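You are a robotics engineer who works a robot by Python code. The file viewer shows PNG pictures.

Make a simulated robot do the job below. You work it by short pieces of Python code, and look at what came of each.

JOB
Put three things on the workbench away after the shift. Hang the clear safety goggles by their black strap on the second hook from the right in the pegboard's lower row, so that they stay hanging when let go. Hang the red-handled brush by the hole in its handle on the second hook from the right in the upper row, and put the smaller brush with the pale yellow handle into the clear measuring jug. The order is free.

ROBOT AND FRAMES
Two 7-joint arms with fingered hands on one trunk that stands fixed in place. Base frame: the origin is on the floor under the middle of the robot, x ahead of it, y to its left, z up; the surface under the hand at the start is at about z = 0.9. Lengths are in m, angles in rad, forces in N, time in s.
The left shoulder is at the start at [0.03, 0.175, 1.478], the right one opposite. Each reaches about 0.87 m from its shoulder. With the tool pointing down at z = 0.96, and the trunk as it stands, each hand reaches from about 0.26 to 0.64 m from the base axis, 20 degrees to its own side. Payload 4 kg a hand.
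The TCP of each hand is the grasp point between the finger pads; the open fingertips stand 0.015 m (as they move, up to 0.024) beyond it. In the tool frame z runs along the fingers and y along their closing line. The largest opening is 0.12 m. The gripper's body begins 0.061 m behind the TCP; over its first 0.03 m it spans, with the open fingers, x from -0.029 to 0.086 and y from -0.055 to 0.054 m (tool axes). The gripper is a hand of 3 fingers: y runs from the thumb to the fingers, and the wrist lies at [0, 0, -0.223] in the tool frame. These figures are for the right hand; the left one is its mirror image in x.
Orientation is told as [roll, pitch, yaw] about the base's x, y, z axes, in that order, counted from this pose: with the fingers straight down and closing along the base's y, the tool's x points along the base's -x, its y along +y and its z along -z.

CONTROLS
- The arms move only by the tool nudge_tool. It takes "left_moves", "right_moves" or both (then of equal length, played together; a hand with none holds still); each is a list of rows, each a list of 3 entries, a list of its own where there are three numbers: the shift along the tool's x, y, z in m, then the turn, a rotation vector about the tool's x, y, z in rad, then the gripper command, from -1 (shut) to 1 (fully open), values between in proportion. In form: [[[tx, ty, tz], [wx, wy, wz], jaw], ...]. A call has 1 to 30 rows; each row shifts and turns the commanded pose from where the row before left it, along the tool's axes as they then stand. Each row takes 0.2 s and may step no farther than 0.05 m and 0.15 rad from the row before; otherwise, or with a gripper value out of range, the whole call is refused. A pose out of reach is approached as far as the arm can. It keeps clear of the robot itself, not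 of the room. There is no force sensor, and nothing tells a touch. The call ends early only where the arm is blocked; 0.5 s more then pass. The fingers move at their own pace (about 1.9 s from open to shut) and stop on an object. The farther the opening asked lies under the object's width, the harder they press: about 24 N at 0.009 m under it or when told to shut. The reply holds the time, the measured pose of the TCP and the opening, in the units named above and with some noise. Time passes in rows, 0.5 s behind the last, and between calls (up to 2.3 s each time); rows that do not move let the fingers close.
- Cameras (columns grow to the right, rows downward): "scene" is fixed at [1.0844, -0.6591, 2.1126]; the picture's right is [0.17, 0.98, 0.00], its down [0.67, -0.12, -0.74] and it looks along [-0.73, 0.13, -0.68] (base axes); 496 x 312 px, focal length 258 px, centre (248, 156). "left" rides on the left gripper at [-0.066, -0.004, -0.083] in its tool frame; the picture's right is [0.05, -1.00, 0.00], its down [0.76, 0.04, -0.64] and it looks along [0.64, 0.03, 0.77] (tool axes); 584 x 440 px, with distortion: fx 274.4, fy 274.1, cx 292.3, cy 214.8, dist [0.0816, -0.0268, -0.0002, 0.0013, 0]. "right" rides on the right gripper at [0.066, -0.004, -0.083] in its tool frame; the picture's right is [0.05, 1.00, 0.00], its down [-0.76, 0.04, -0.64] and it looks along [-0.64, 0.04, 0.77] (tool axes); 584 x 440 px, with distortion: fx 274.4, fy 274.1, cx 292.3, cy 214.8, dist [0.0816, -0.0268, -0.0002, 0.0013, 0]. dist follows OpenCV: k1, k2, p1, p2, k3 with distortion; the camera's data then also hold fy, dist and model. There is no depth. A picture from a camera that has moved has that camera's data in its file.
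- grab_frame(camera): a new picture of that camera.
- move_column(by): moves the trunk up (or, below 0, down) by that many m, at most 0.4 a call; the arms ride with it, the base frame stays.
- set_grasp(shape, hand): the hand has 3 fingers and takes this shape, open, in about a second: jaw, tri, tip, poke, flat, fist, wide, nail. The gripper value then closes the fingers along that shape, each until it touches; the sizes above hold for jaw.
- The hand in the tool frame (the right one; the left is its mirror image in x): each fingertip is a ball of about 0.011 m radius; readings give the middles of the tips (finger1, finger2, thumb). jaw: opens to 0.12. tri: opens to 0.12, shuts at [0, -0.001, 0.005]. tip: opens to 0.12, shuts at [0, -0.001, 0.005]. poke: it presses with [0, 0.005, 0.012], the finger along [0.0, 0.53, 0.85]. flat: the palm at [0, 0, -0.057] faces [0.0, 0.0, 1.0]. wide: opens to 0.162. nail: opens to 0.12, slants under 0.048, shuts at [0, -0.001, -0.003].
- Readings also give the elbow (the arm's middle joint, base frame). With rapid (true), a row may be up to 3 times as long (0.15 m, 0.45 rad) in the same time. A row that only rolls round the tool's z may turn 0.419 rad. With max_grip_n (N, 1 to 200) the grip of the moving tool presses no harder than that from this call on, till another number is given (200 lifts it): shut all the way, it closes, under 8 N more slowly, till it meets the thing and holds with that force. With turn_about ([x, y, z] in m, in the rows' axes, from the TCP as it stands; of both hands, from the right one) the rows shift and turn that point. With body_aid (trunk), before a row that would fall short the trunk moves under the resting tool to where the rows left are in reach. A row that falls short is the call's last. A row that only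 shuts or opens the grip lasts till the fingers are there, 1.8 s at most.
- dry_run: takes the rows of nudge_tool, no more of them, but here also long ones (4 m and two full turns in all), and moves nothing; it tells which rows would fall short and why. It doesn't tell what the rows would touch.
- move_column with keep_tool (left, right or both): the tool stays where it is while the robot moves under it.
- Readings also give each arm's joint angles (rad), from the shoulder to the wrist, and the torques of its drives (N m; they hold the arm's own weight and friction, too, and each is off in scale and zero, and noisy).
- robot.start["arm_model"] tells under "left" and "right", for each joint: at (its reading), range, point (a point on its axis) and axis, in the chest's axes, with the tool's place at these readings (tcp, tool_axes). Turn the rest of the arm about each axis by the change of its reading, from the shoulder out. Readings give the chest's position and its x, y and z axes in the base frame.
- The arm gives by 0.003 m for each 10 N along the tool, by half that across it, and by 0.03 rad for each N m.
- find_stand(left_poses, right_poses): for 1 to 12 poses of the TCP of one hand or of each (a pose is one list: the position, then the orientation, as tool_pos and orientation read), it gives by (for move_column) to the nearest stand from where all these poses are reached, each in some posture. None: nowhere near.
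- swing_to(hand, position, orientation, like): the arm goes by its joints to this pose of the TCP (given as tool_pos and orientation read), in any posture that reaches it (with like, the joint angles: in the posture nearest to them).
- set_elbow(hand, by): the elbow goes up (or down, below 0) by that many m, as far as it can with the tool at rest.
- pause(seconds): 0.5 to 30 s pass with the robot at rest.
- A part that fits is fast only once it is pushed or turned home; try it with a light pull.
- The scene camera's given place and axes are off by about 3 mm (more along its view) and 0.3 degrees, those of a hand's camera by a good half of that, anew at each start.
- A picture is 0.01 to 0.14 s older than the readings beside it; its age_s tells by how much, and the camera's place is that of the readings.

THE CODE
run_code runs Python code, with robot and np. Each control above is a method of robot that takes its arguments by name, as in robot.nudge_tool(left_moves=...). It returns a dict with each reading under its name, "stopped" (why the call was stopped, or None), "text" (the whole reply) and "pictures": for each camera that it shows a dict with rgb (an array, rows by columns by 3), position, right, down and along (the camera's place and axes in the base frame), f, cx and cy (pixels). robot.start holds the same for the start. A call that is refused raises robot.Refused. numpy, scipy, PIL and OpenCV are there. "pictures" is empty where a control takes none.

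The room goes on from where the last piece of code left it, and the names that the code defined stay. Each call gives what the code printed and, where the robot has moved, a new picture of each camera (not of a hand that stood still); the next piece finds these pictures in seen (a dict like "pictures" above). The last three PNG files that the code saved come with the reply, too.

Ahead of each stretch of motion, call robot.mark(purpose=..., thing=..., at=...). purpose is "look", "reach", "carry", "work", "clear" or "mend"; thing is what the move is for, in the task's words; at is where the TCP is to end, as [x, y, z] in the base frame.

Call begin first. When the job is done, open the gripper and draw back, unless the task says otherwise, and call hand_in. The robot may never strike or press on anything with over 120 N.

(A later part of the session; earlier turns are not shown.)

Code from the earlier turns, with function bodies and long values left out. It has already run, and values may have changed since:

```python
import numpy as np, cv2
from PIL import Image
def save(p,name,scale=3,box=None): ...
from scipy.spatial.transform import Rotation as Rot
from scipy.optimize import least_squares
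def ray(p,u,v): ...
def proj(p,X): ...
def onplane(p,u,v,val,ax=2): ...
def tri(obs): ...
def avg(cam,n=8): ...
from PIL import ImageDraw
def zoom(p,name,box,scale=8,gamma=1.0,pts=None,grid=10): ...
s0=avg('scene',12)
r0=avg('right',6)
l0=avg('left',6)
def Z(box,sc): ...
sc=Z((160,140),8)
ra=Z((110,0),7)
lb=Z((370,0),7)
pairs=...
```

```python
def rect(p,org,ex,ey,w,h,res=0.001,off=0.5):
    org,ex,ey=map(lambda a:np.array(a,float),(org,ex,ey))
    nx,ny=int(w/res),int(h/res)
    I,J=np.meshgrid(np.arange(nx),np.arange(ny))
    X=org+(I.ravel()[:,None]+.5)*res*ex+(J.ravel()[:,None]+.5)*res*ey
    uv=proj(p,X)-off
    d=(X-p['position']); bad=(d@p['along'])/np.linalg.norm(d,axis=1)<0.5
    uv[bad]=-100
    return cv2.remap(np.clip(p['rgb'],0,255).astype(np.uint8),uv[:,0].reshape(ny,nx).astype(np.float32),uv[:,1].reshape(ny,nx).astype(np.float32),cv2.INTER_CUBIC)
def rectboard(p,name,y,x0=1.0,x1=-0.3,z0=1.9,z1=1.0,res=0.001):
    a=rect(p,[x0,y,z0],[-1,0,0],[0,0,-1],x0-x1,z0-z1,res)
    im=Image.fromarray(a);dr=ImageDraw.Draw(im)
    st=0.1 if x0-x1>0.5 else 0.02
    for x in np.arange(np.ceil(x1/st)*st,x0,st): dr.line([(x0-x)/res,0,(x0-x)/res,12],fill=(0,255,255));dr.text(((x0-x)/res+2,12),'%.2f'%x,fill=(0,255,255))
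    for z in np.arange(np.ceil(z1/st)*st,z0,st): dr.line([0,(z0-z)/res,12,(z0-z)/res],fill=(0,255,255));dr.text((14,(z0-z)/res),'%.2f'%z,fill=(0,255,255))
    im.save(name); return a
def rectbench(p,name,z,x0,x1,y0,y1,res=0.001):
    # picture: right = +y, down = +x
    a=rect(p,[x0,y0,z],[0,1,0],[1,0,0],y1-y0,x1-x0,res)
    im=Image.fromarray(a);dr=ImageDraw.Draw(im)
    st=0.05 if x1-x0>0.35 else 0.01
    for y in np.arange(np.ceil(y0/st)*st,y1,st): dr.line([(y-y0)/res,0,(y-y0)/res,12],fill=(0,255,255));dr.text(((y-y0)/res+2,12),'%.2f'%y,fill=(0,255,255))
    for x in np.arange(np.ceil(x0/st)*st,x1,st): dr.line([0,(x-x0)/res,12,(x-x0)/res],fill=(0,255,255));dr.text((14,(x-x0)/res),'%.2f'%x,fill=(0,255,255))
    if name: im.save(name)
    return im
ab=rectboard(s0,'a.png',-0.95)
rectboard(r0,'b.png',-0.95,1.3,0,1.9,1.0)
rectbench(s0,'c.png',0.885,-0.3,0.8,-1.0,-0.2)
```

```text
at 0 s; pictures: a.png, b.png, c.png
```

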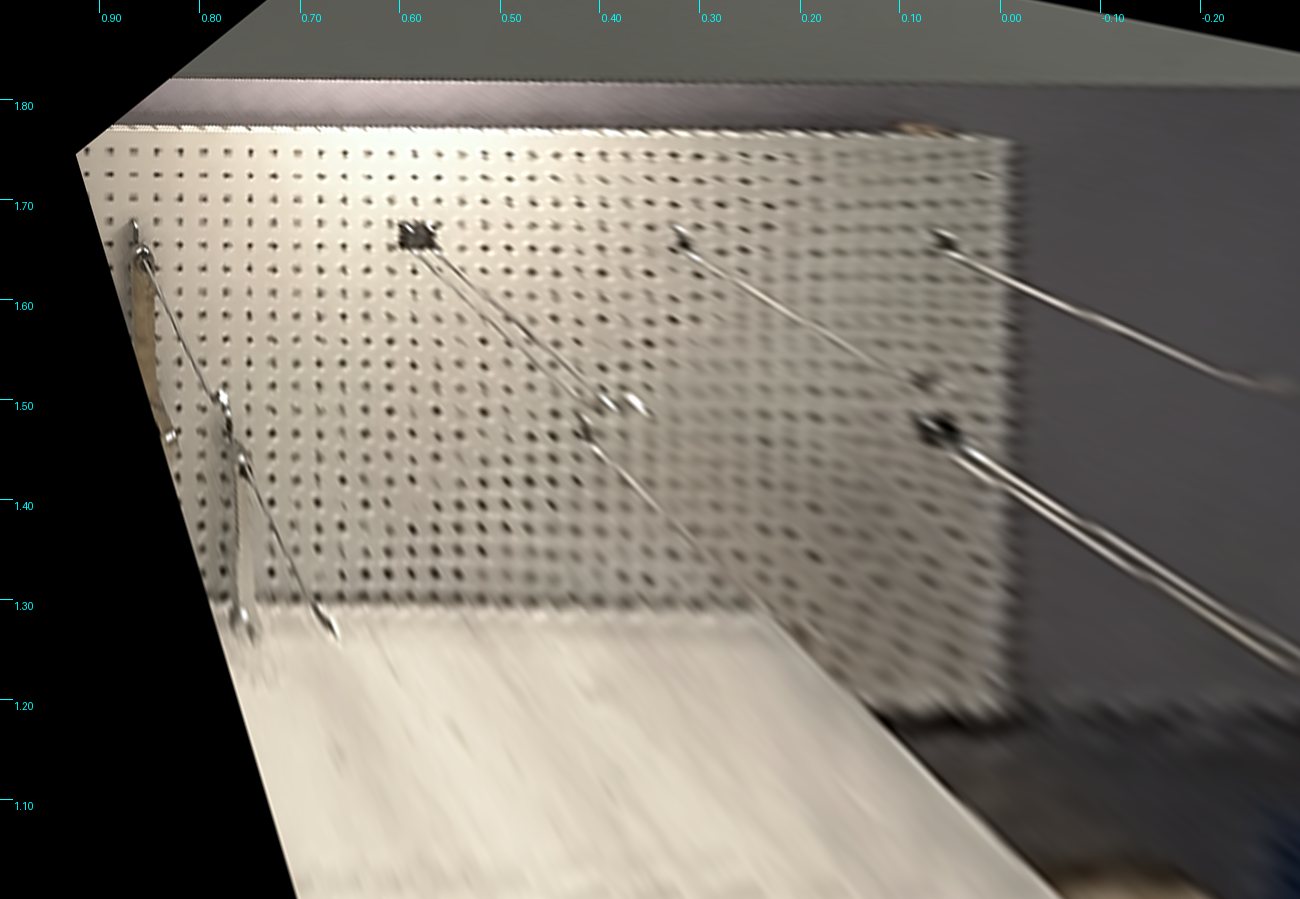

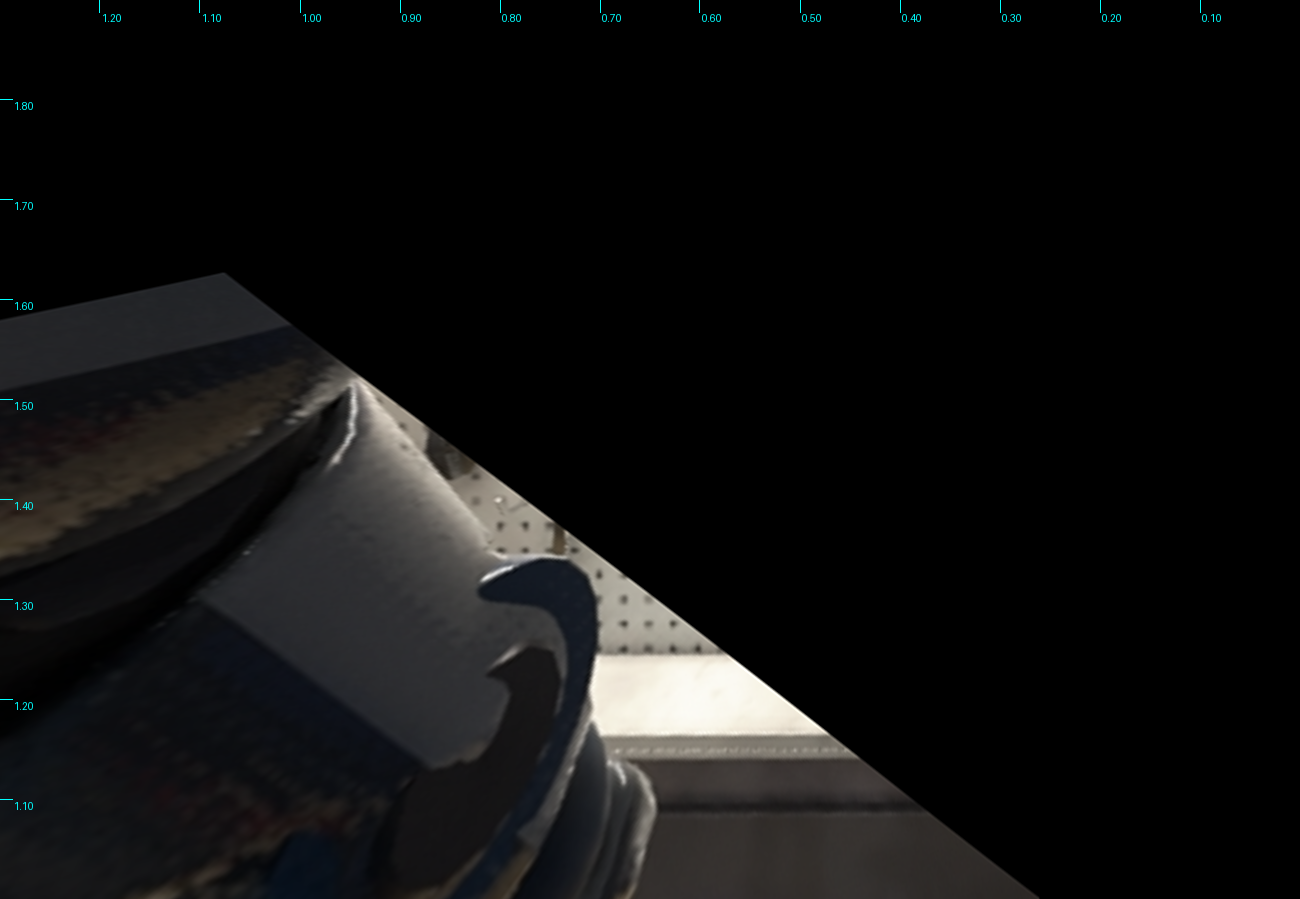

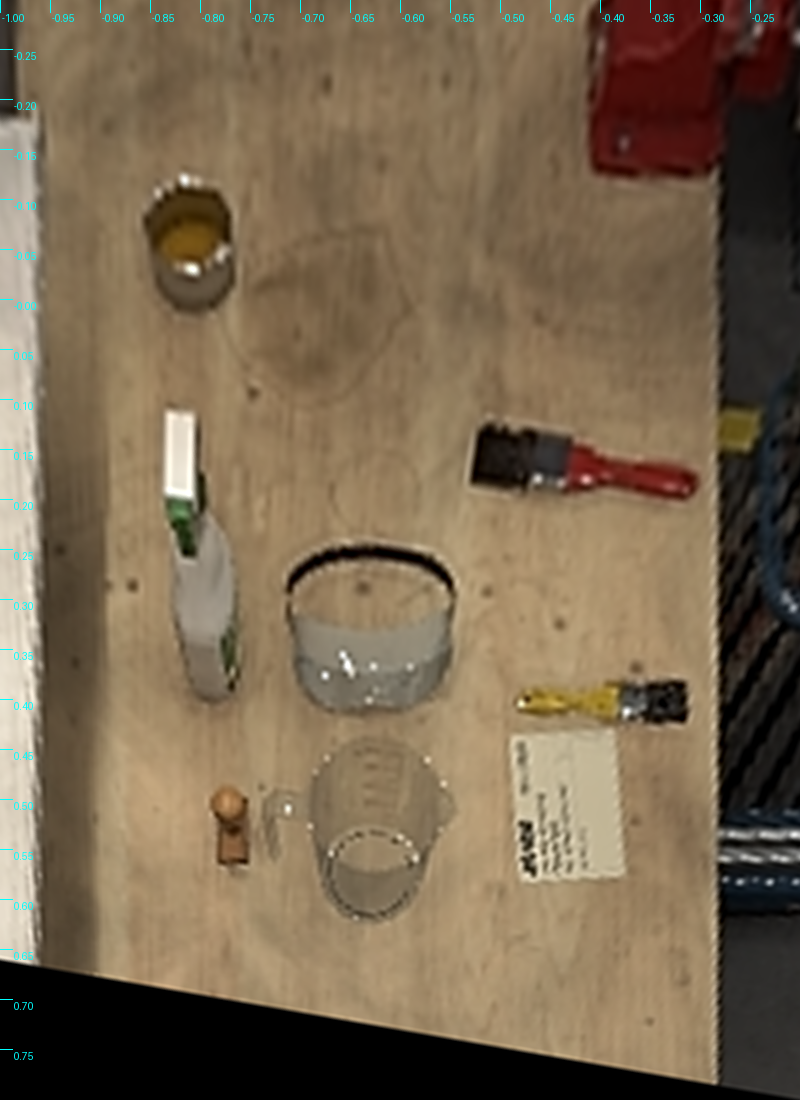

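```python
AM=robot.start['arm_model']['right']
def fk(q,chest=np.array([0,0,1.4778]),full=False):
    R=np.eye(3);t=np.zeros(3);pts=[]
    for i in range(7):
        a=np.array(AM['axis'][i]);a=a/np.linalg.norm(a);p=np.array(AM['point'][i])
        pts.append(R@p+t+chest)
        Ri=Rot.from_rotvec(a*(q[i]-AM['at'][i])).as_matrix()
        t=t+R@(p-Ri@p);R=R@Ri
    P=R@np.array(AM['tcp'])+t+chest; RR=R@np.array(AM['tool_axes']).T
    return (P,RR,np.array(pts)) if full else (P,RR)
R0=np.diag([-1.,1,-1])
def o2R(o): return Rot.from_euler('xyz',o).as_matrix()@R0
def R2o(R): return Rot.from_matrix(R@R0.T).as_euler('xyz')
def unit(v): v=np.array(v,float); return v/np.linalg.norm(v)
def Rzx(z,x):
    z=unit(z);x=np.array(x,float);x=unit(x-z*(x@z));return np.stack([x,np.cross(z,x),z],1)
lo,hi=np.array(AM['range']).T
def ik(P,R,q0,cz=1.4778,w=0.003):
    ch=np.array([0,0,cz])
    f=lambda q:np.r_[fk(q,ch)[0]-P,0.3*Rot.from_matrix(fk(q,ch)[1]@R.T).as_rotvec(),w*(q-q0)]
    s=least_squares(f,np.clip(q0,lo+1e-3,hi-1e-3),bounds=(lo,hi)); return s.x,np.linalg.norm(s.fun[:6])
q=np.array(robot.start['right_joint angles']); print(fk(q,full=True))
YB=-0.973
for nm,uv in dict(up2=(118.2,113.2),low2=(131.6,175.2),up1=(130.8,77.6)).items():
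    b=onplane(s0,*uv,YB+0.003,1); print(nm,b)
for nm,b,uvs in [('up1',(130.8,77.6),[(146.8,76),(148.6,71)]),('up2',(118.2,113.2),[(137.5,110.8),(139.3,105.3)]),('ham',(52,289.5),[(99.5,281.8),(101.5,275.5)]),('wr',(108,280),[(134,275.3),(137,271.5)])]:
    b=onplane(s0,*b,YB+0.003,1)
    print(nm,b,[onplane(s0,*uv,b[0],0) for uv in uvs])
print('shelf',onplane(s0,169.3,170.8,1.228),onplane(s0,148.7,173,1.228),onplane(s0,160.5,310,1.228))
print('spray top',tri([(s0,*sc(261,604)),(r0,*Z((0,60),4)(250,122))]))
az=np.radians(-40);h=np.array([np.cos(az),np.sin(az),0])
poses={'ypick':([0.405,-0.455,0.89],Rzx([0,0,-1],[0,-1,0])),
'jug':([0.602,-0.652,1.035],Rzx(h*0.866+[0,0,-0.5],[0,0,1])),
'gpick':([0.28,-0.60,0.93],Rzx([0,0,-1],[-0.3,-1,0])),
'ghang':([0.32,-0.93,1.40],Rzx([0,-1,0],[1,0,0.3])),
'rpick':([0.18,-0.355,0.89],Rzx([0,0,-1],[0.1,1,0])),
'rhang1':([0.256,-0.86,1.60],Rzx([0,-1,-1],[0,0,1])),
'rhang2':([0.256,-0.94,1.58],Rzx([0,-1,0],[0,0,1]))}
for k,(P,R) in poses.items():
    W=np.array(P)-0.223*R[:,2]
    print(k,[round(np.linalg.norm(W-[0.03,-0.175,1.478-d]),3) for d in (0,.05,.1,.15,.2)],robot.find_stand(right_poses=[list(P)+list(R2o(R))])['text'])
```

```text
(array([ 0.2389, -0.2933,  1.7319]), array([[-1.    ,  0.0016,  0.0001],
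       [ 0.0016,  1.    , -0.0005],
       [-0.0001, -0.0005, -1.    ]]), array([[ 0.0298, -0.1201,  1.3277],
       [ 0.0297, -0.175 ,  1.478 ],
       [ 0.0052, -0.1804,  1.5746],
       [-0.0183, -0.2034,  1.8081],
       [ 0.0545, -0.2324,  1.8775],
       [ 0.2389, -0.2932,  1.9545],
       [ 0.2389, -0.2932,  1.8845]]))
up2 [ 0.261  -0.97    1.6182]
low2 [ 0.3639 -0.97    1.4141]
up1 [-0.0159 -0.97    1.6177]
up1 [-0.0159 -0.97    1.6177] [array([-0.0159, -0.9041,  1.6194]), array([-0.0159, -0.8913,  1.6407])]
up2 [ 0.261  -0.97    1.6182] [array([ 0.261 , -0.9052,  1.6207]), array([ 0.261 , -0.8934,  1.6415])]
ham [ 0.8503 -0.97    1.6297] [array([ 0.8503, -0.891 ,  1.6285]), array([ 0.8503, -0.8796,  1.6507])]
wr [ 0.7488 -0.97    1.4206] [array([ 0.7488, -0.9045,  1.4224]), array([ 0.7488, -0.8919,  1.4403])]
shelf [ 0.1731 -0.8802  1.228 ] [ 0.1711 -0.9754  1.228 ] [ 0.7775 -0.878   1.228 ]
spray top (array([ 0.3968, -0.7848,  1.1589]), [array([-0.16, -0.12]), array([0.56, 0.17])])
ypick [np.float64(0.594), np.float64(0.564), np.float64(0.538), np.float64(0.515), np.float64(0.496)] by: -0.2
jug [np.float64(0.644), np.float64(0.619), np.float64(0.598), np.float64(0.581), np.float64(0.567)] by: -0.3
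gpick [np.float64(0.591), np.float64(0.565), np.float64(0.542), np.float64(0.523), np.float64(0.509)] by: -0.2
ghang [np.float64(0.611), np.float64(0.607), np.float64(0.606), np.float64(0.61), np.float64(0.618)] by: 0.0
rpick [np.float64(0.434), np.float64(0.393), np.float64(0.354), np.float64(0.318), np.float64(0.287)] by: 0.0
rhang1 [np.float64(0.638), np.float64(0.662), np.float64(0.688), np.float64(0.717), np.float64(0.748)] by: None
solution.py:74: UserWarning: Gimbal lock detected. Setting third angle to zero since it is not possible to uniquely determine all angles.
rhang2 [np.float64(0.596), np.float64(0.607), np.float64(0.621), np.float64(0.639), np.float64(0.66)] by: 0.0
at 0 s; pictures: scene
```

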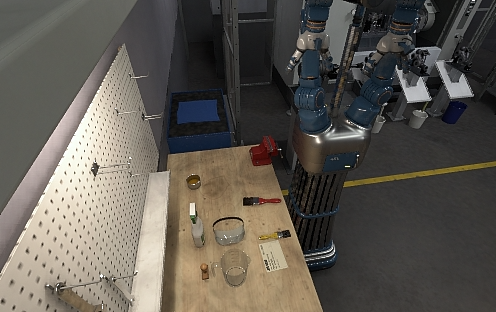

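```python
import warnings; warnings.filterwarnings('ignore')
from scipy.interpolate import CubicSpline, PchipInterpolator
from scipy.spatial.transform import RotationSpline, Slerp
def state(n=6,cam='right'):
    rs=[robot.grab_frame(camera=cam) for i in range(n)]
    p=dict(rs[-1]['pictures'][cam]); p['rgb']=np.mean([r['pictures'][cam]['rgb'].astype(float) for r in rs],0)
    for k in ('position','right','down','along'): p[k]=np.mean([r['pictures'][cam][k] for r in rs],0)
    p['P']=np.mean([r['right_tool_pos'] for r in rs],0)
    p['R']=Rot.from_matrix([o2R(r['right_orientation']) for r in rs]).mean().as_matrix()
    p['q']=np.mean([r['right_joint angles'] for r in rs],0)
    p['tips']=np.mean([r['right_fingertips'] for r in rs],0)
    p['w']=np.mean([r['right_grip_width'] for r in rs]); p['tau']=np.mean([r['right_joint torques'] for r in rs],0)
    p['chest']=np.mean([r['chest position'] for r in rs],0); p['elbow']=np.mean([r['right_elbow'] for r in rs],0)
    return p
def g_of(w): return float(np.clip(2*w/0.12-1,-1,1))
def torows(P,R,poses):
    rows=[]
    for P1,R1,g in poses:
        rows.append([[float(x) for x in R.T@(P1-P)],[float(x) for x in Rot.from_matrix(R.T@R1).as_rotvec()],float(g)])
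        P,R=P1,R1
    return rows
def plan(wps,vmax=0.045,wmax=0.14,ease=True):
    # wps: [(P,R,g)...] first is the present pose; smooth path through them
    Ps=np.array([w[0] for w in wps],float);Rs=Rot.from_matrix([w[1] for w in wps]);gs=np.array([w[2] for w in wps],float)
    d=[max(np.linalg.norm(Ps[i+1]-Ps[i])/vmax,(Rs[i].inv()*Rs[i+1]).magnitude()/wmax,1e-3) for i in range(len(wps)-1)]
    t=np.r_[0,np.cumsum(d)]
    fp=PchipInterpolator(t,Ps);fr=Slerp(t,Rs)
    tt=np.linspace(0,t[-1],600);PP=fp(tt);RR=fr(tt)
    c=np.maximum(np.linalg.norm(np.diff(PP,axis=0),axis=1)/vmax,(RR[:-1].inv()*RR[1:]).magnitude()/wmax);c=np.r_[0,np.cumsum(c+1e-9)]
    L=c[-1]
    if ease and L>3:
        n=int(np.ceil(L+1.0)); v=np.ones(n); v[0]=.6; v[-1]=.4
    else: n=max(1,int(np.ceil(L))); v=np.ones(n)
    s=np.cumsum(v)/v.sum()*L; ts=np.clip(np.interp(s,c,tt),0,t[-1])
    return [(fp(x),fr(x).as_matrix(),float(np.interp(x,t,gs))) for x in ts]
def Rz(a): return Rot.from_euler('z',a,degrees=True).as_matrix()
def Rx(a): return Rot.from_euler('x',a,degrees=True).as_matrix()
def Ry(a): return Rot.from_euler('y',a,degrees=True).as_matrix()
st=state(); print(st['P'],st['R'],st['q'])
for dz in (0.1,0.15,0.2,0.25):
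    up=np.array([0,0,dz])
    W=[(np.array([0.30,-0.35,1.53])+up*.3,Rz(-90)@R0,1),(np.array([0.36,-0.41,1.25])+up*.7,Rz(-180)@R0,1),(np.array([0.405,-0.455,1.0])+up,Rz(-270)@R0,1),(np.array([0.405,-0.455,0.89])+up,Rz(-270)@R0,1),
       (np.array([0.46,-0.50,1.15])+up,Rzx([0.3,-0.5,-1],[0.3,-0.6,1]),1),(np.array([0.58,-0.635,1.2])+up,Rzx(h*0.95+[0,0,-0.3],[0,0,1]),1),(np.array(poses['jug'][0])+up,poses['jug'][1],1)]
    r=robot.dry_run(right_moves=torows(st['P'],st['R'],W)); print(dz,r['text'])
```

```text
Traceback (most recent call last):
  File "code7", line 40, in <module>
    st=state(); print(st['P'],st['R'],st['q'])
  File "code7", line 9, in state
    p['P']=np.mean([r['right_tool_pos'] for r in rs],0)
                    ~^^^^^^^^^^^^^^^^^^
KeyError: 'right_tool_pos'
at 0 s; pictures: none, as the robot has not moved
```

```python
r=robot.grab_frame(camera='right'); print(r.keys(), r['text'])
r=robot.dry_run(right_moves=[[[0,0,0.01],[0,0,0],1]]); print(r.keys(), r['text'])
for c in ('right',):
    p=r0; P=np.array(robot.start['right_tool_pos']);R=o2R(robot.start['right_orientation'])
    print(R.T@(p['position']-P),R.T@p['right'],R.T@p['down'],R.T@p['along'])
print(np.array([robot.grab_frame(camera='right')['pictures']['right']['position'] for i in range(5)]))
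print(np.array([robot.grab_frame(camera='right')['pictures']['right']['along'] for i in range(5)]))
```

```text
dict_keys(['stopped', 'text', 'taken', 'pictures']) taken
dict_keys(['stopped', 'text', 'every row is in reach', 'right fingertips at the last pose, as now bent (base frame)', 'pictures']) every row is in reach
right fingertips at the last pose, as now bent (base frame): [[0.224, -0.223, 1.717], [0.254, -0.223, 1.717], [0.239, -0.365, 1.719]]
[ 0.0672 -0.0021 -0.083 ] [ 0.056   0.9984 -0.0005] [-0.7651  0.0425 -0.6425] [-0.6414  0.0363  0.7663]
[[ 0.1731 -0.2954  1.8142]
 [ 0.1731 -0.2954  1.8142]
 [ 0.1731 -0.2954  1.8142]
 [ 0.1731 -0.2954  1.8142]
 [ 0.1731 -0.2954  1.8142]]
[[ 0.6422  0.0363 -0.7657]
 [ 0.6422  0.0363 -0.7657]
 [ 0.6422  0.0363 -0.7657]
 [ 0.6422  0.0363 -0.7657]
 [ 0.6422  0.0363 -0.7657]]
at 0 s; pictures: scene
```

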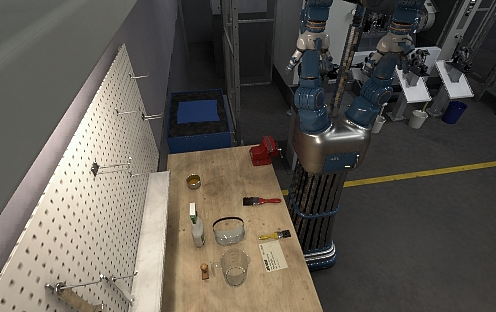

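```python
last=robot.start
CMD=[np.array([0.239,-0.2932,1.732]),R0.copy(),1.0]   # commanded pose as I track it
def meas(r=None):
    r=r or last
    return np.array(r['right_tool_pos']),o2R(r['right_orientation'])
def show(r):
    P,R=meas(r)
    print('t',r['time_s'],'stopped',r['stopped'],'P',P,'dP',P-CMD[0],'dR',Rot.from_matrix(R@CMD[1].T).as_rotvec(),'w',r['right_grip_width'])
    print(' q',r['right_joint angles'],'elbow',r['right_elbow'],'chest',r['chest position']); print(' tips',r['right_fingertips'],'tau',r['right_joint torques'])
def go(poses,dry=False,**kw):
    global last
    rows=torows(CMD[0],CMD[1],poses)
    if dry:
        out=robot.dry_run(right_moves=rows); print(len(rows),'rows:',out['text']); return out
    last=robot.nudge_tool(right_moves=rows,**kw)
    CMD[0],CMD[1],CMD[2]=np.array(poses[-1][0]),np.array(poses[-1][1]),poses[-1][2]
    print(len(rows),'rows'); show(last); return last
def cur(): return (CMD[0].copy(),CMD[1].copy(),CMD[2])
for dz in (0.1,0.15,0.2,0.25):
    up=np.array([0,0,dz])
    W=[(np.array([0.30,-0.35,1.53])+up*.3,Rz(-90)@R0,1),(np.array([0.36,-0.41,1.25])+up*.7,Rz(-180)@R0,1),(np.array([0.405,-0.455,1.0])+up,Rz(-270)@R0,1),(np.array([0.405,-0.455,0.89])+up,Rz(-270)@R0,1),
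       (np.array([0.46,-0.50,1.15])+up,Rzx([0.3,-0.5,-1],[0.3,-0.6,1]),1),(np.array([0.58,-0.635,1.2])+up,Rzx(h*0.95+[0,0,-0.3],[0,0,1]),1),(np.array(poses['jug'][0])+up,poses['jug'][1],1)]
    print(dz); go(W,dry=True)
```

```text
0.1
7 rows: every row is in reach
right fingertips at the last pose, as now bent (base frame): [[0.567, -0.713, 1.146], [0.555, -0.704, 1.12], [0.651, -0.599, 1.134]]
0.15
7 rows: every row is in reach
right fingertips at the last pose, as now bent (base frame): [[0.567, -0.713, 1.196], [0.555, -0.704, 1.17], [0.651, -0.599, 1.184]]
0.2
7 rows: every row is in reach
right fingertips at the last pose, as now bent (base frame): [[0.567, -0.713, 1.246], [0.555, -0.704, 1.22], [0.651, -0.599, 1.234]]
0.25
7 rows: every row is in reach
right fingertips at the last pose, as now bent (base frame): [[0.567, -0.713, 1.296], [0.555, -0.704, 1.27], [0.651, -0.599, 1.284]]
at 0 s; pictures: scene
```

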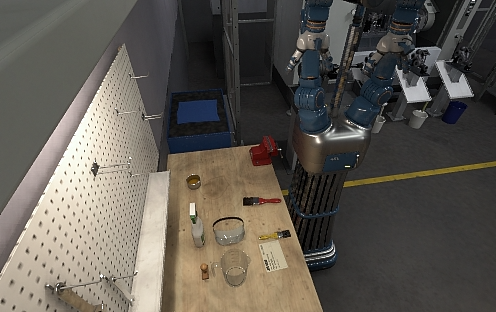

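```python
robot.mark(purpose='reach',thing='smaller brush with the pale yellow handle',at=[0.404,-0.458,0.89])
last=robot.set_grasp(shape='nail',hand='right'); show(last)
last=robot.move_column(by=-0.2); CMD[0][2]-=0.2; show(last)
full=plan([cur(),(np.array([0.30,-0.355,1.36]),Rz(-90)@R0,0.6),(np.array([0.365,-0.41,1.19]),Rz(-180)@R0,0.0),(np.array([0.404,-0.455,1.01]),Rz(-270)@R0,g_of(0.04))],wmax=0.145)
print(len(full))
go(full[:13],dry=True)
```

```text
t 0.9 stopped None P [ 0.2404 -0.2934  1.7313] dP [ 0.0014 -0.0002 -0.0007] dR [ 0.    -0.001  0.   ] w 0.1201
 q [0.853, -0.382, 0.613, 1.414, -0.131, 1.948, -1.888] elbow [-0.017, -0.2015, 1.8075] chest [-0.0002, 0.0004, 1.4778]
 tips [[0.0149, 0.0695, 0.0055], [-0.0152, 0.0696, 0.0043], [0.0003, -0.0721, 0.0025]] tau [-1.36, -3.75, 0.63, -4.85, -0.04, 0.01, 0.0]
t 3.9 stopped None P [ 0.2396 -0.2927  1.5328] dP [0.0006 0.0005 0.0008] dR [ 0.    -0.001  0.   ] w 0.1201
 q [0.85, -0.382, 0.611, 1.421, -0.131, 1.943, -1.888] elbow [-0.0212, -0.2008, 1.6103] chest [0.0002, -0.0009, 1.2809]
 tips [[0.0149, 0.0695, 0.0055], [-0.0152, 0.0696, 0.0043], [0.0003, -0.0721, 0.0025]] tau [-1.46, -4.35, 0.3, -4.65, -0.03, -0.1, -0.03]
34
13 rows: every row is in reach
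right fingertips at the last pose, as now bent (base frame): [[0.381, -0.365, 1.331], [0.375, -0.394, 1.331], [0.24, -0.347, 1.333]]
at 4 s; pictures: scene, right, left
```

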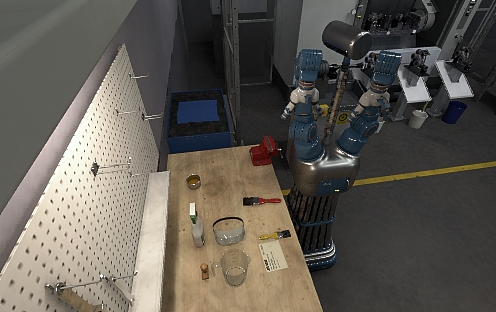

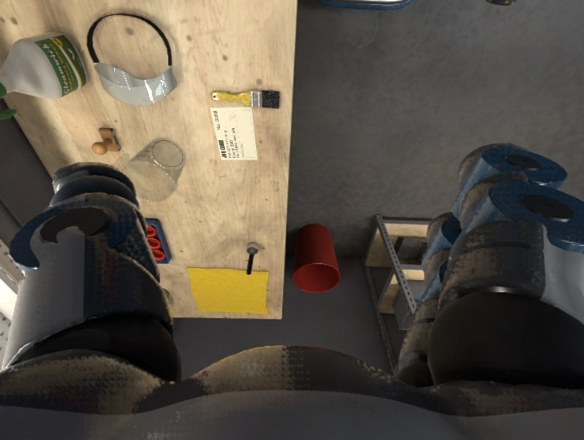

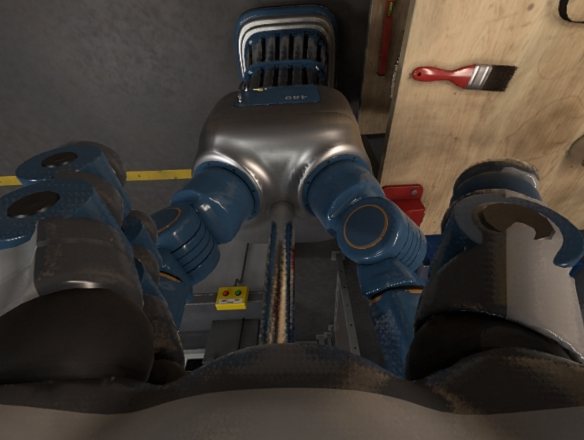

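```python
def snap(n=6,cam='right'):
    p=avg(cam,n); p['P'],p['R']=meas(); p['cmd']=cur(); p['tips']=np.array(last['right_fingertips']); p['w']=last['right_grip_width']
    if cam=='right':
        print('cam in tool',p['R'].T@(p['position']-p['P']),p['R'].T@p['right'],p['R'].T@p['along'])
    return p
r1=snap(); l1=avg('left',6)
go(full[:13])
r2=snap()
save(r2,'a.png',2.5)
```

```text
cam in tool [ 0.0663 -0.0028 -0.0824] [0.0539 0.9985 0.0004] [-0.6414  0.0342  0.7663]
13 rows
t 7.1 stopped None P [ 0.3091 -0.3636  1.3342] dP [-0.0004 -0.0002 -0.0011] dR [-0.0019 -0.0037  0.0003] w 0.0882
 q [1.525, -0.349, 0.941, 1.873, -0.009, 1.278, -0.358] elbow [0.0547, -0.1961, 1.6121] chest [0.001, -0.0002, 1.278]
 tips [[0.0153, 0.0537, 0.0055], [-0.0146, 0.0541, 0.0052], [-0.0001, -0.056, 0.0038]] tau [-2.7, -4.78, -0.38, -5.48, 0.04, -0.11, -0.03]
cam in tool [ 0.0666 -0.0037 -0.0838] [ 0.0549  0.9985 -0.0007] [-0.6437  0.036   0.7645]
at 7 s; pictures: scene, right, a.png
```

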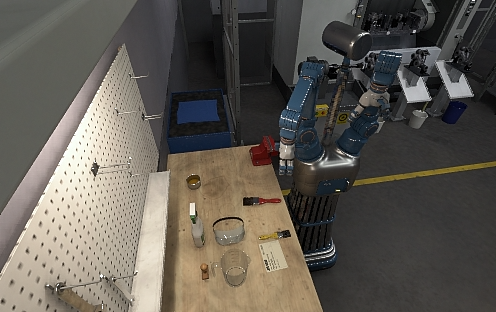

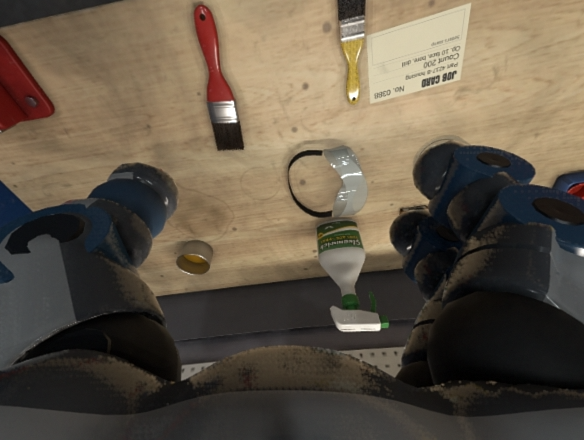

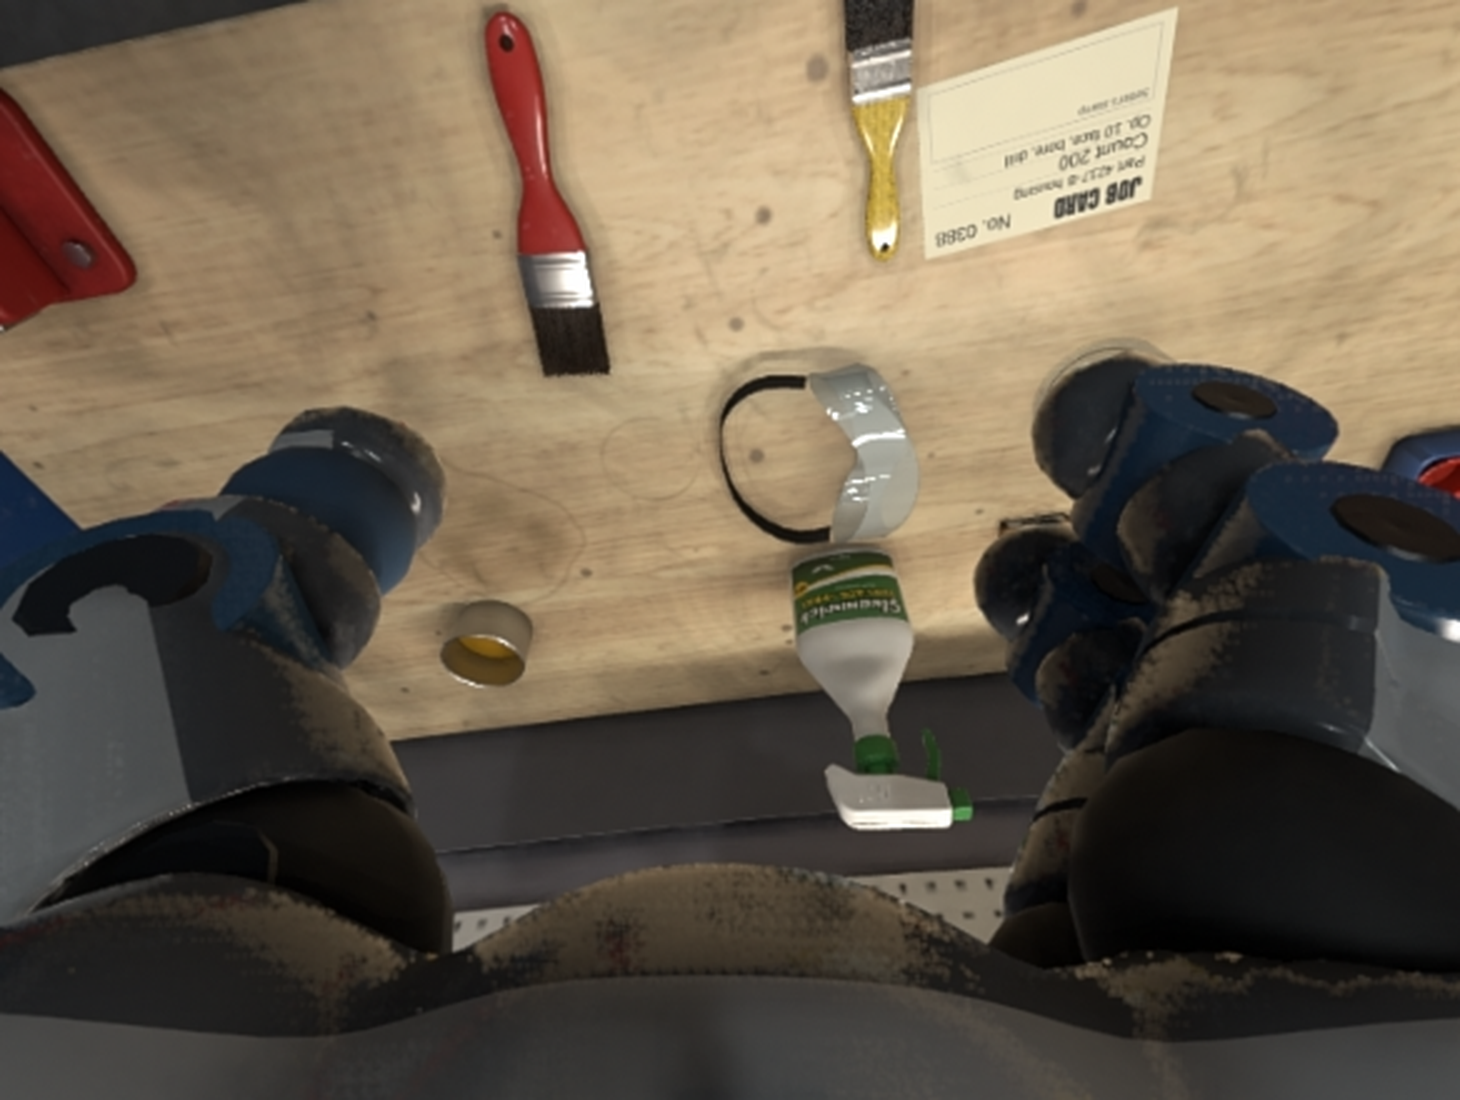

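```python
rectbench(r2,'a.png',0.897,0.10,0.24,-0.56,-0.28,res=0.0002)
rectbench(r2,'b.png',0.892,0.35,0.47,-0.52,-0.28,res=0.0002)
zoom(r2,'c.png',(275,130,385,230),11)
```

```text
at 7 s; pictures: a.png, b.png, c.png
```

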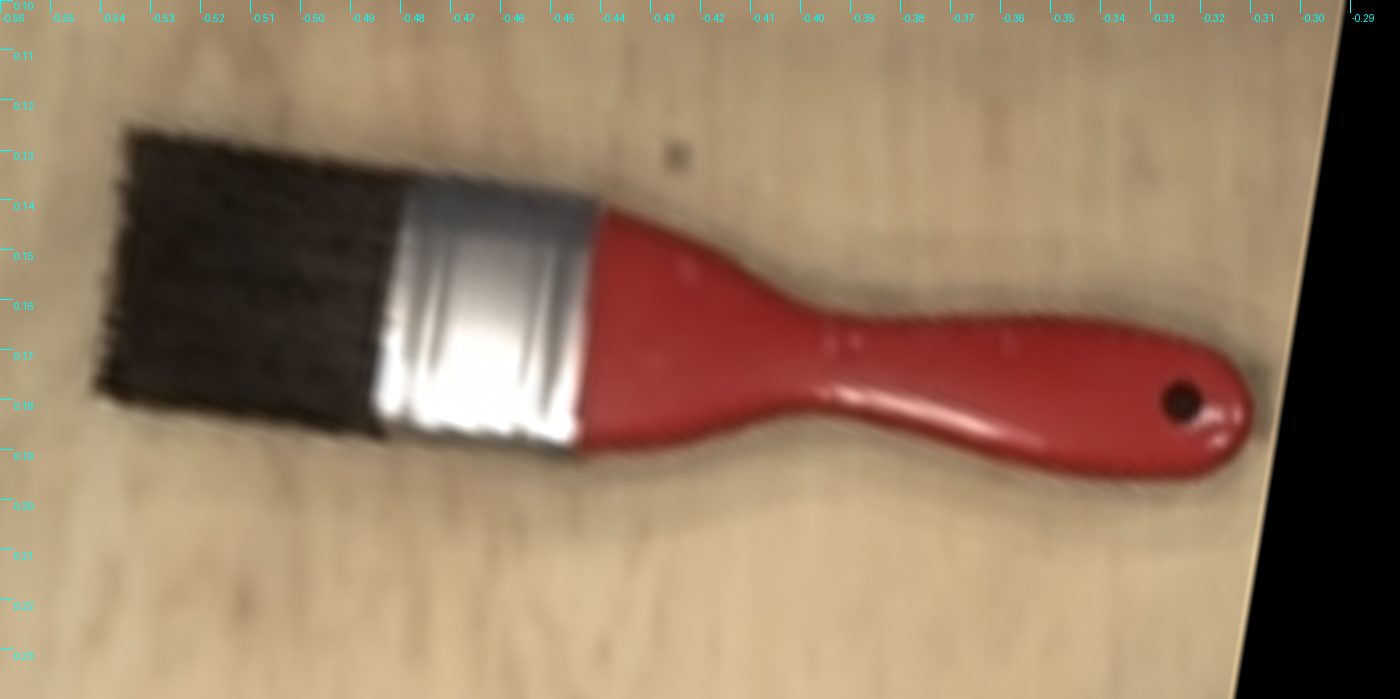

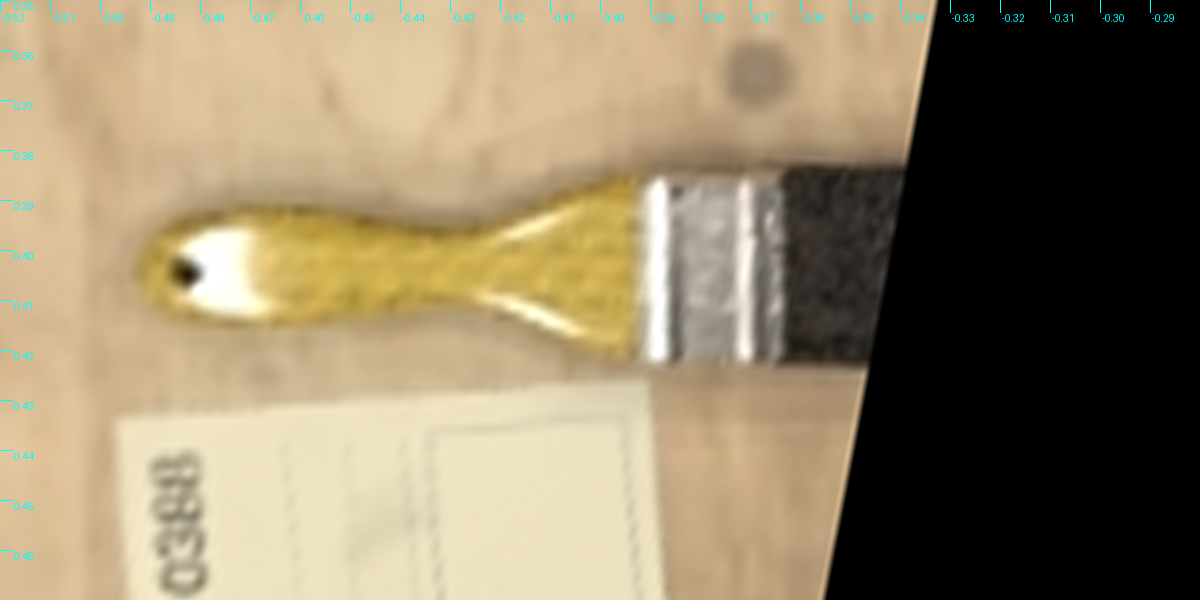

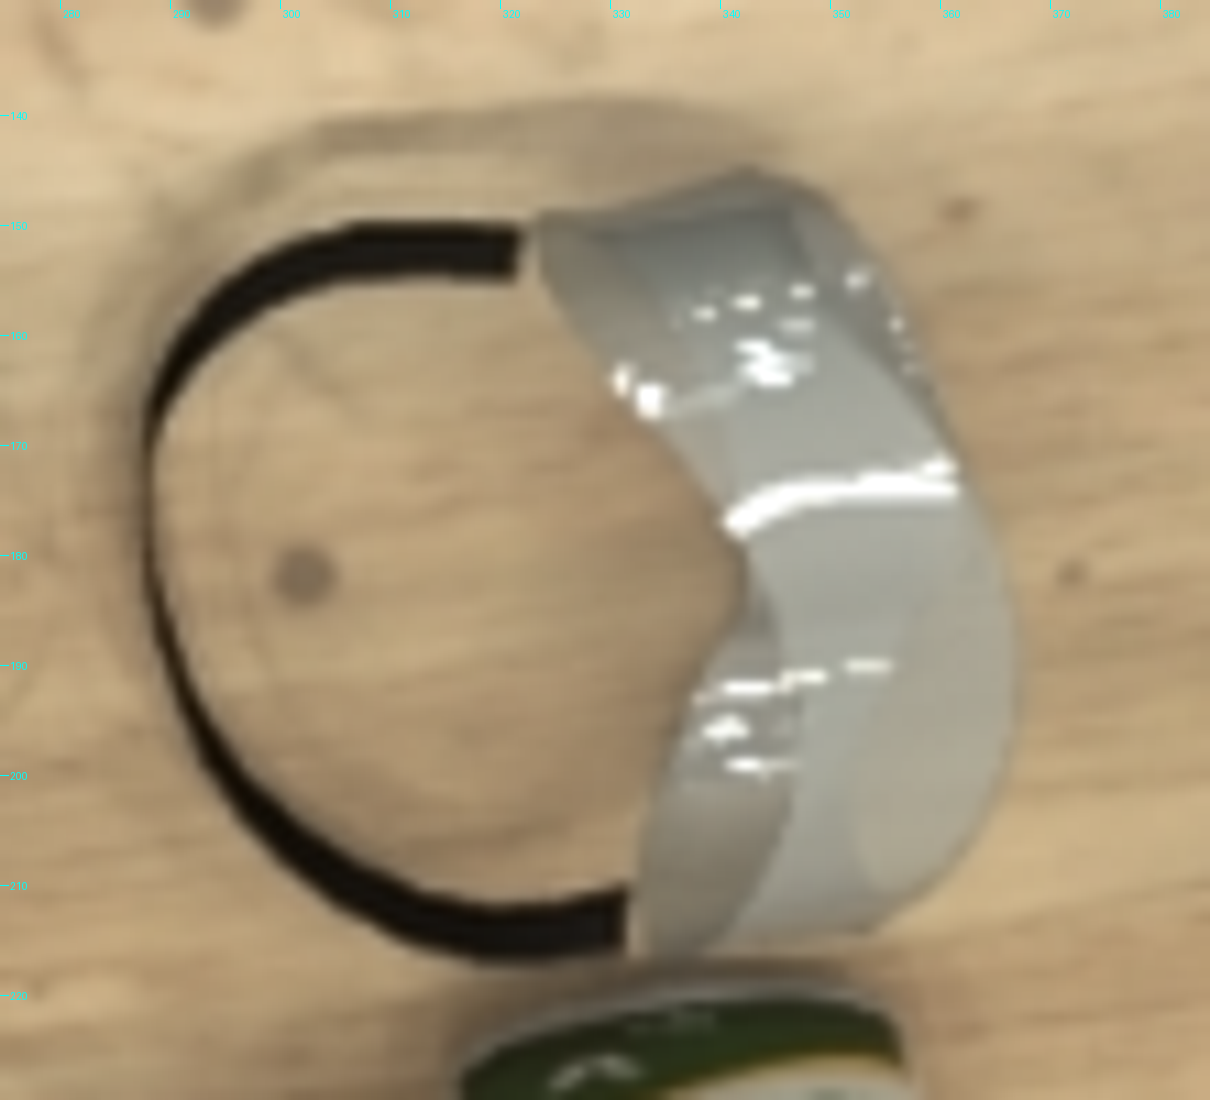

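```python
Ry_=Rz(-270)@R0
p=plan([cur(),(np.array([0.365,-0.415,1.17]),Rz(-180)@R0,0.0),(np.array([0.4035,-0.461,0.975]),Ry_,g_of(0.036))],wmax=0.145)
o=go(p,dry=True)
if 'every row is in reach' in o['text']:
    go(p); r3=snap(); save(r3,'a.png',2.5)
```

```text
22 rows: right hand would fall short: row 7, 8, 9, 10, 11, 12, 13, 14, 15, 16, 17, 18, 19, 20, 21, 22 (row 7: joint 1 at its end (1 is at the shoulder); short by 0.014 m and 0.105 rad; another posture of the arm reaches the last pose; with body_aid the robot looks for a place from which the rows are in reach)
right fingertips at the last pose, as now bent (base frame): [[0.35, -0.476, 0.97], [0.35, -0.446, 0.97], [0.46, -0.461, 0.971]]
at 7 s; pictures: scene
```

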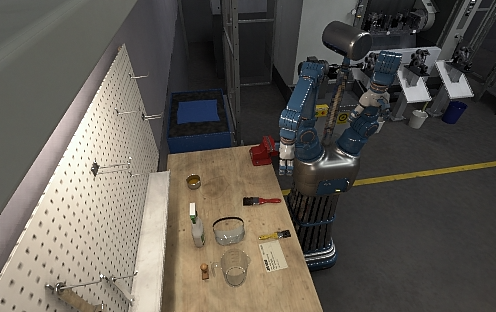

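```python
qn=np.array(last['right_joint angles'])
Pp=np.array([0.4035,-0.461,0.975])
cands=[]
for q0 in ([0.9,1.2,0,1.4,0,0.5,2.5],[1.3,1.0,0.5,1.4,-0.5,0.5,2.5],[0.5,1.2,-0.5,1.4,0.5,0.5,2.5],[1.5,0.9,0.9,1.4,-0.9,0.8,2.5],[0.2,1.2,-0.9,1.4,1,0.7,2.0]):
    q,e=ik(Pp,Ry_,np.array(q0,float),cz=1.278)
    P,R,pts=fk(q,np.array([0,0,1.278]),True); print(q,round(e,5),'elbow',pts[3]); cands.append(q)
for q in cands[:2]:
    print()
    for s in np.linspace(0,1,7):
        P,R,pts=fk(qn+(q-qn)*s,np.array([0,0,1.278]),True); print(P,R[:,2],pts[3])
```

```text
[ 0.4958  0.73   -0.2425  1.6968 -0.2287  0.5227  2.6676] 5e-05 elbow [ 0.2437 -0.3701  1.4462]
[ 0.7758  0.721   0.1456  1.6966 -0.6744  0.6109  3.002 ] 9e-05 elbow [ 0.2093 -0.4113  1.4331]
[ 0.2618  0.8011 -0.5809  1.697   0.2564  0.5251  2.2872] 3e-05 elbow [ 0.2757 -0.3283  1.4459]
[ 0.7769  0.7211  0.1469  1.6963 -0.6751  0.6116  3.002 ] 0.00019 elbow [ 0.2091 -0.4115  1.433 ]
[ 0.0154  0.9972 -0.9999  1.6972  0.8635  0.6849  1.8464] 3e-05 elbow [ 0.3193 -0.2641  1.4207]

[ 0.3091 -0.3637  1.3356] [ 0.0031 -0.0005 -1.    ] [ 0.0545 -0.1954  1.6115]
[ 0.3276 -0.4076  1.3116] [ 0.131   0.0652 -0.9892] [ 0.047  -0.2566  1.6024]
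[ 0.3498 -0.4422  1.2636] [ 0.1937  0.1177 -0.974 ] [ 0.06   -0.3122  1.5821]
[ 0.3723 -0.4625  1.1969] [ 0.1977  0.1467 -0.9692] [ 0.0913 -0.3553  1.5535]
[ 0.3904 -0.4684  1.12  ] [ 0.154   0.143  -0.9777] [ 0.1364 -0.3809  1.5196]
[ 0.4004 -0.4653  1.0429] [ 0.0798  0.0966 -0.9921] [ 0.1894 -0.3861  1.4832]
[ 0.4035 -0.461   0.975 ] [ 0.      0.0001 -1.    ] [ 0.2437 -0.3701  1.4462]

[ 0.3091 -0.3637  1.3356] [ 0.0031 -0.0005 -1.    ] [ 0.0545 -0.1954  1.6115]
[ 0.3213 -0.4125  1.3097] [ 0.0767  0.0153 -0.9969] [ 0.0499 -0.2551  1.6026]
[ 0.3382 -0.4518  1.2641] [ 0.1119  0.0305 -0.9933] [ 0.0601 -0.3104  1.5829]
[ 0.358  -0.4772  1.2024] [ 0.1133  0.0404 -0.9927] [ 0.0841 -0.3568  1.554 ]
[ 0.3777 -0.4864  1.13  ] [ 0.0886  0.0405 -0.9952] [ 0.1195 -0.3906  1.518 ]
[ 0.3939 -0.4801  1.0525] [ 0.0472  0.0276 -0.9985] [ 0.1626 -0.4092  1.4771]
[ 0.4035 -0.461   0.975 ] [ 0.      0.0002 -1.    ] [ 0.2093 -0.4113  1.4331]
at 7 s; pictures: none, as the robot has not moved
```

```python
def swing(P,R,like):
    global last
    last=robot.swing_to(hand='right',position=[float(x) for x in P],orientation=[float(x) for x in R2o(R)],like=[float(x) for x in like])
    CMD[0],CMD[1]=np.array(P,float),np.array(R); show(last)
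Pp=np.array([0.4035,-0.461,0.99])
q,e=ik(Pp,Ry_,np.array([0.35,0.76,-0.45,1.7,0.05,0.52,2.42]),cz=1.278); print(q,e)
swing(Pp,Ry_,q)
r3=snap(); save(r3,'a.png',2.5)
rectbench(r3,'b.png',0.892,0.35,0.47,-0.52,-0.28,res=0.0002)
```

```text
[ 0.3298  0.7323 -0.4639  1.7077  0.0541  0.5382  2.4456] 2.409581451939124e-06
t 10.6 stopped None P [ 0.4036 -0.4618  0.9892] dP [ 0.0001 -0.0008 -0.0008] dR [0.001  0.     0.0002] w 0.0905
 q [0.316, 0.74, -0.487, 1.703, 0.087, 0.543, 2.421] elbow [0.2613, -0.3401, 1.4584] chest [0.0004, -0.0003, 1.2789]
 tips [[0.0148, 0.0558, 0.0049], [-0.0148, 0.0556, 0.0047], [0.0004, -0.0574, 0.0034]] tau [-4.8, -14.83, -0.54, -3.42, -0.08, -0.13, -0.06]
cam in tool [ 0.0648 -0.0029 -0.0822] [ 0.0519  0.9986 -0.0029] [-0.6436  0.0356  0.7645]
at 11 s; pictures: scene, right, a.png, b.png
```

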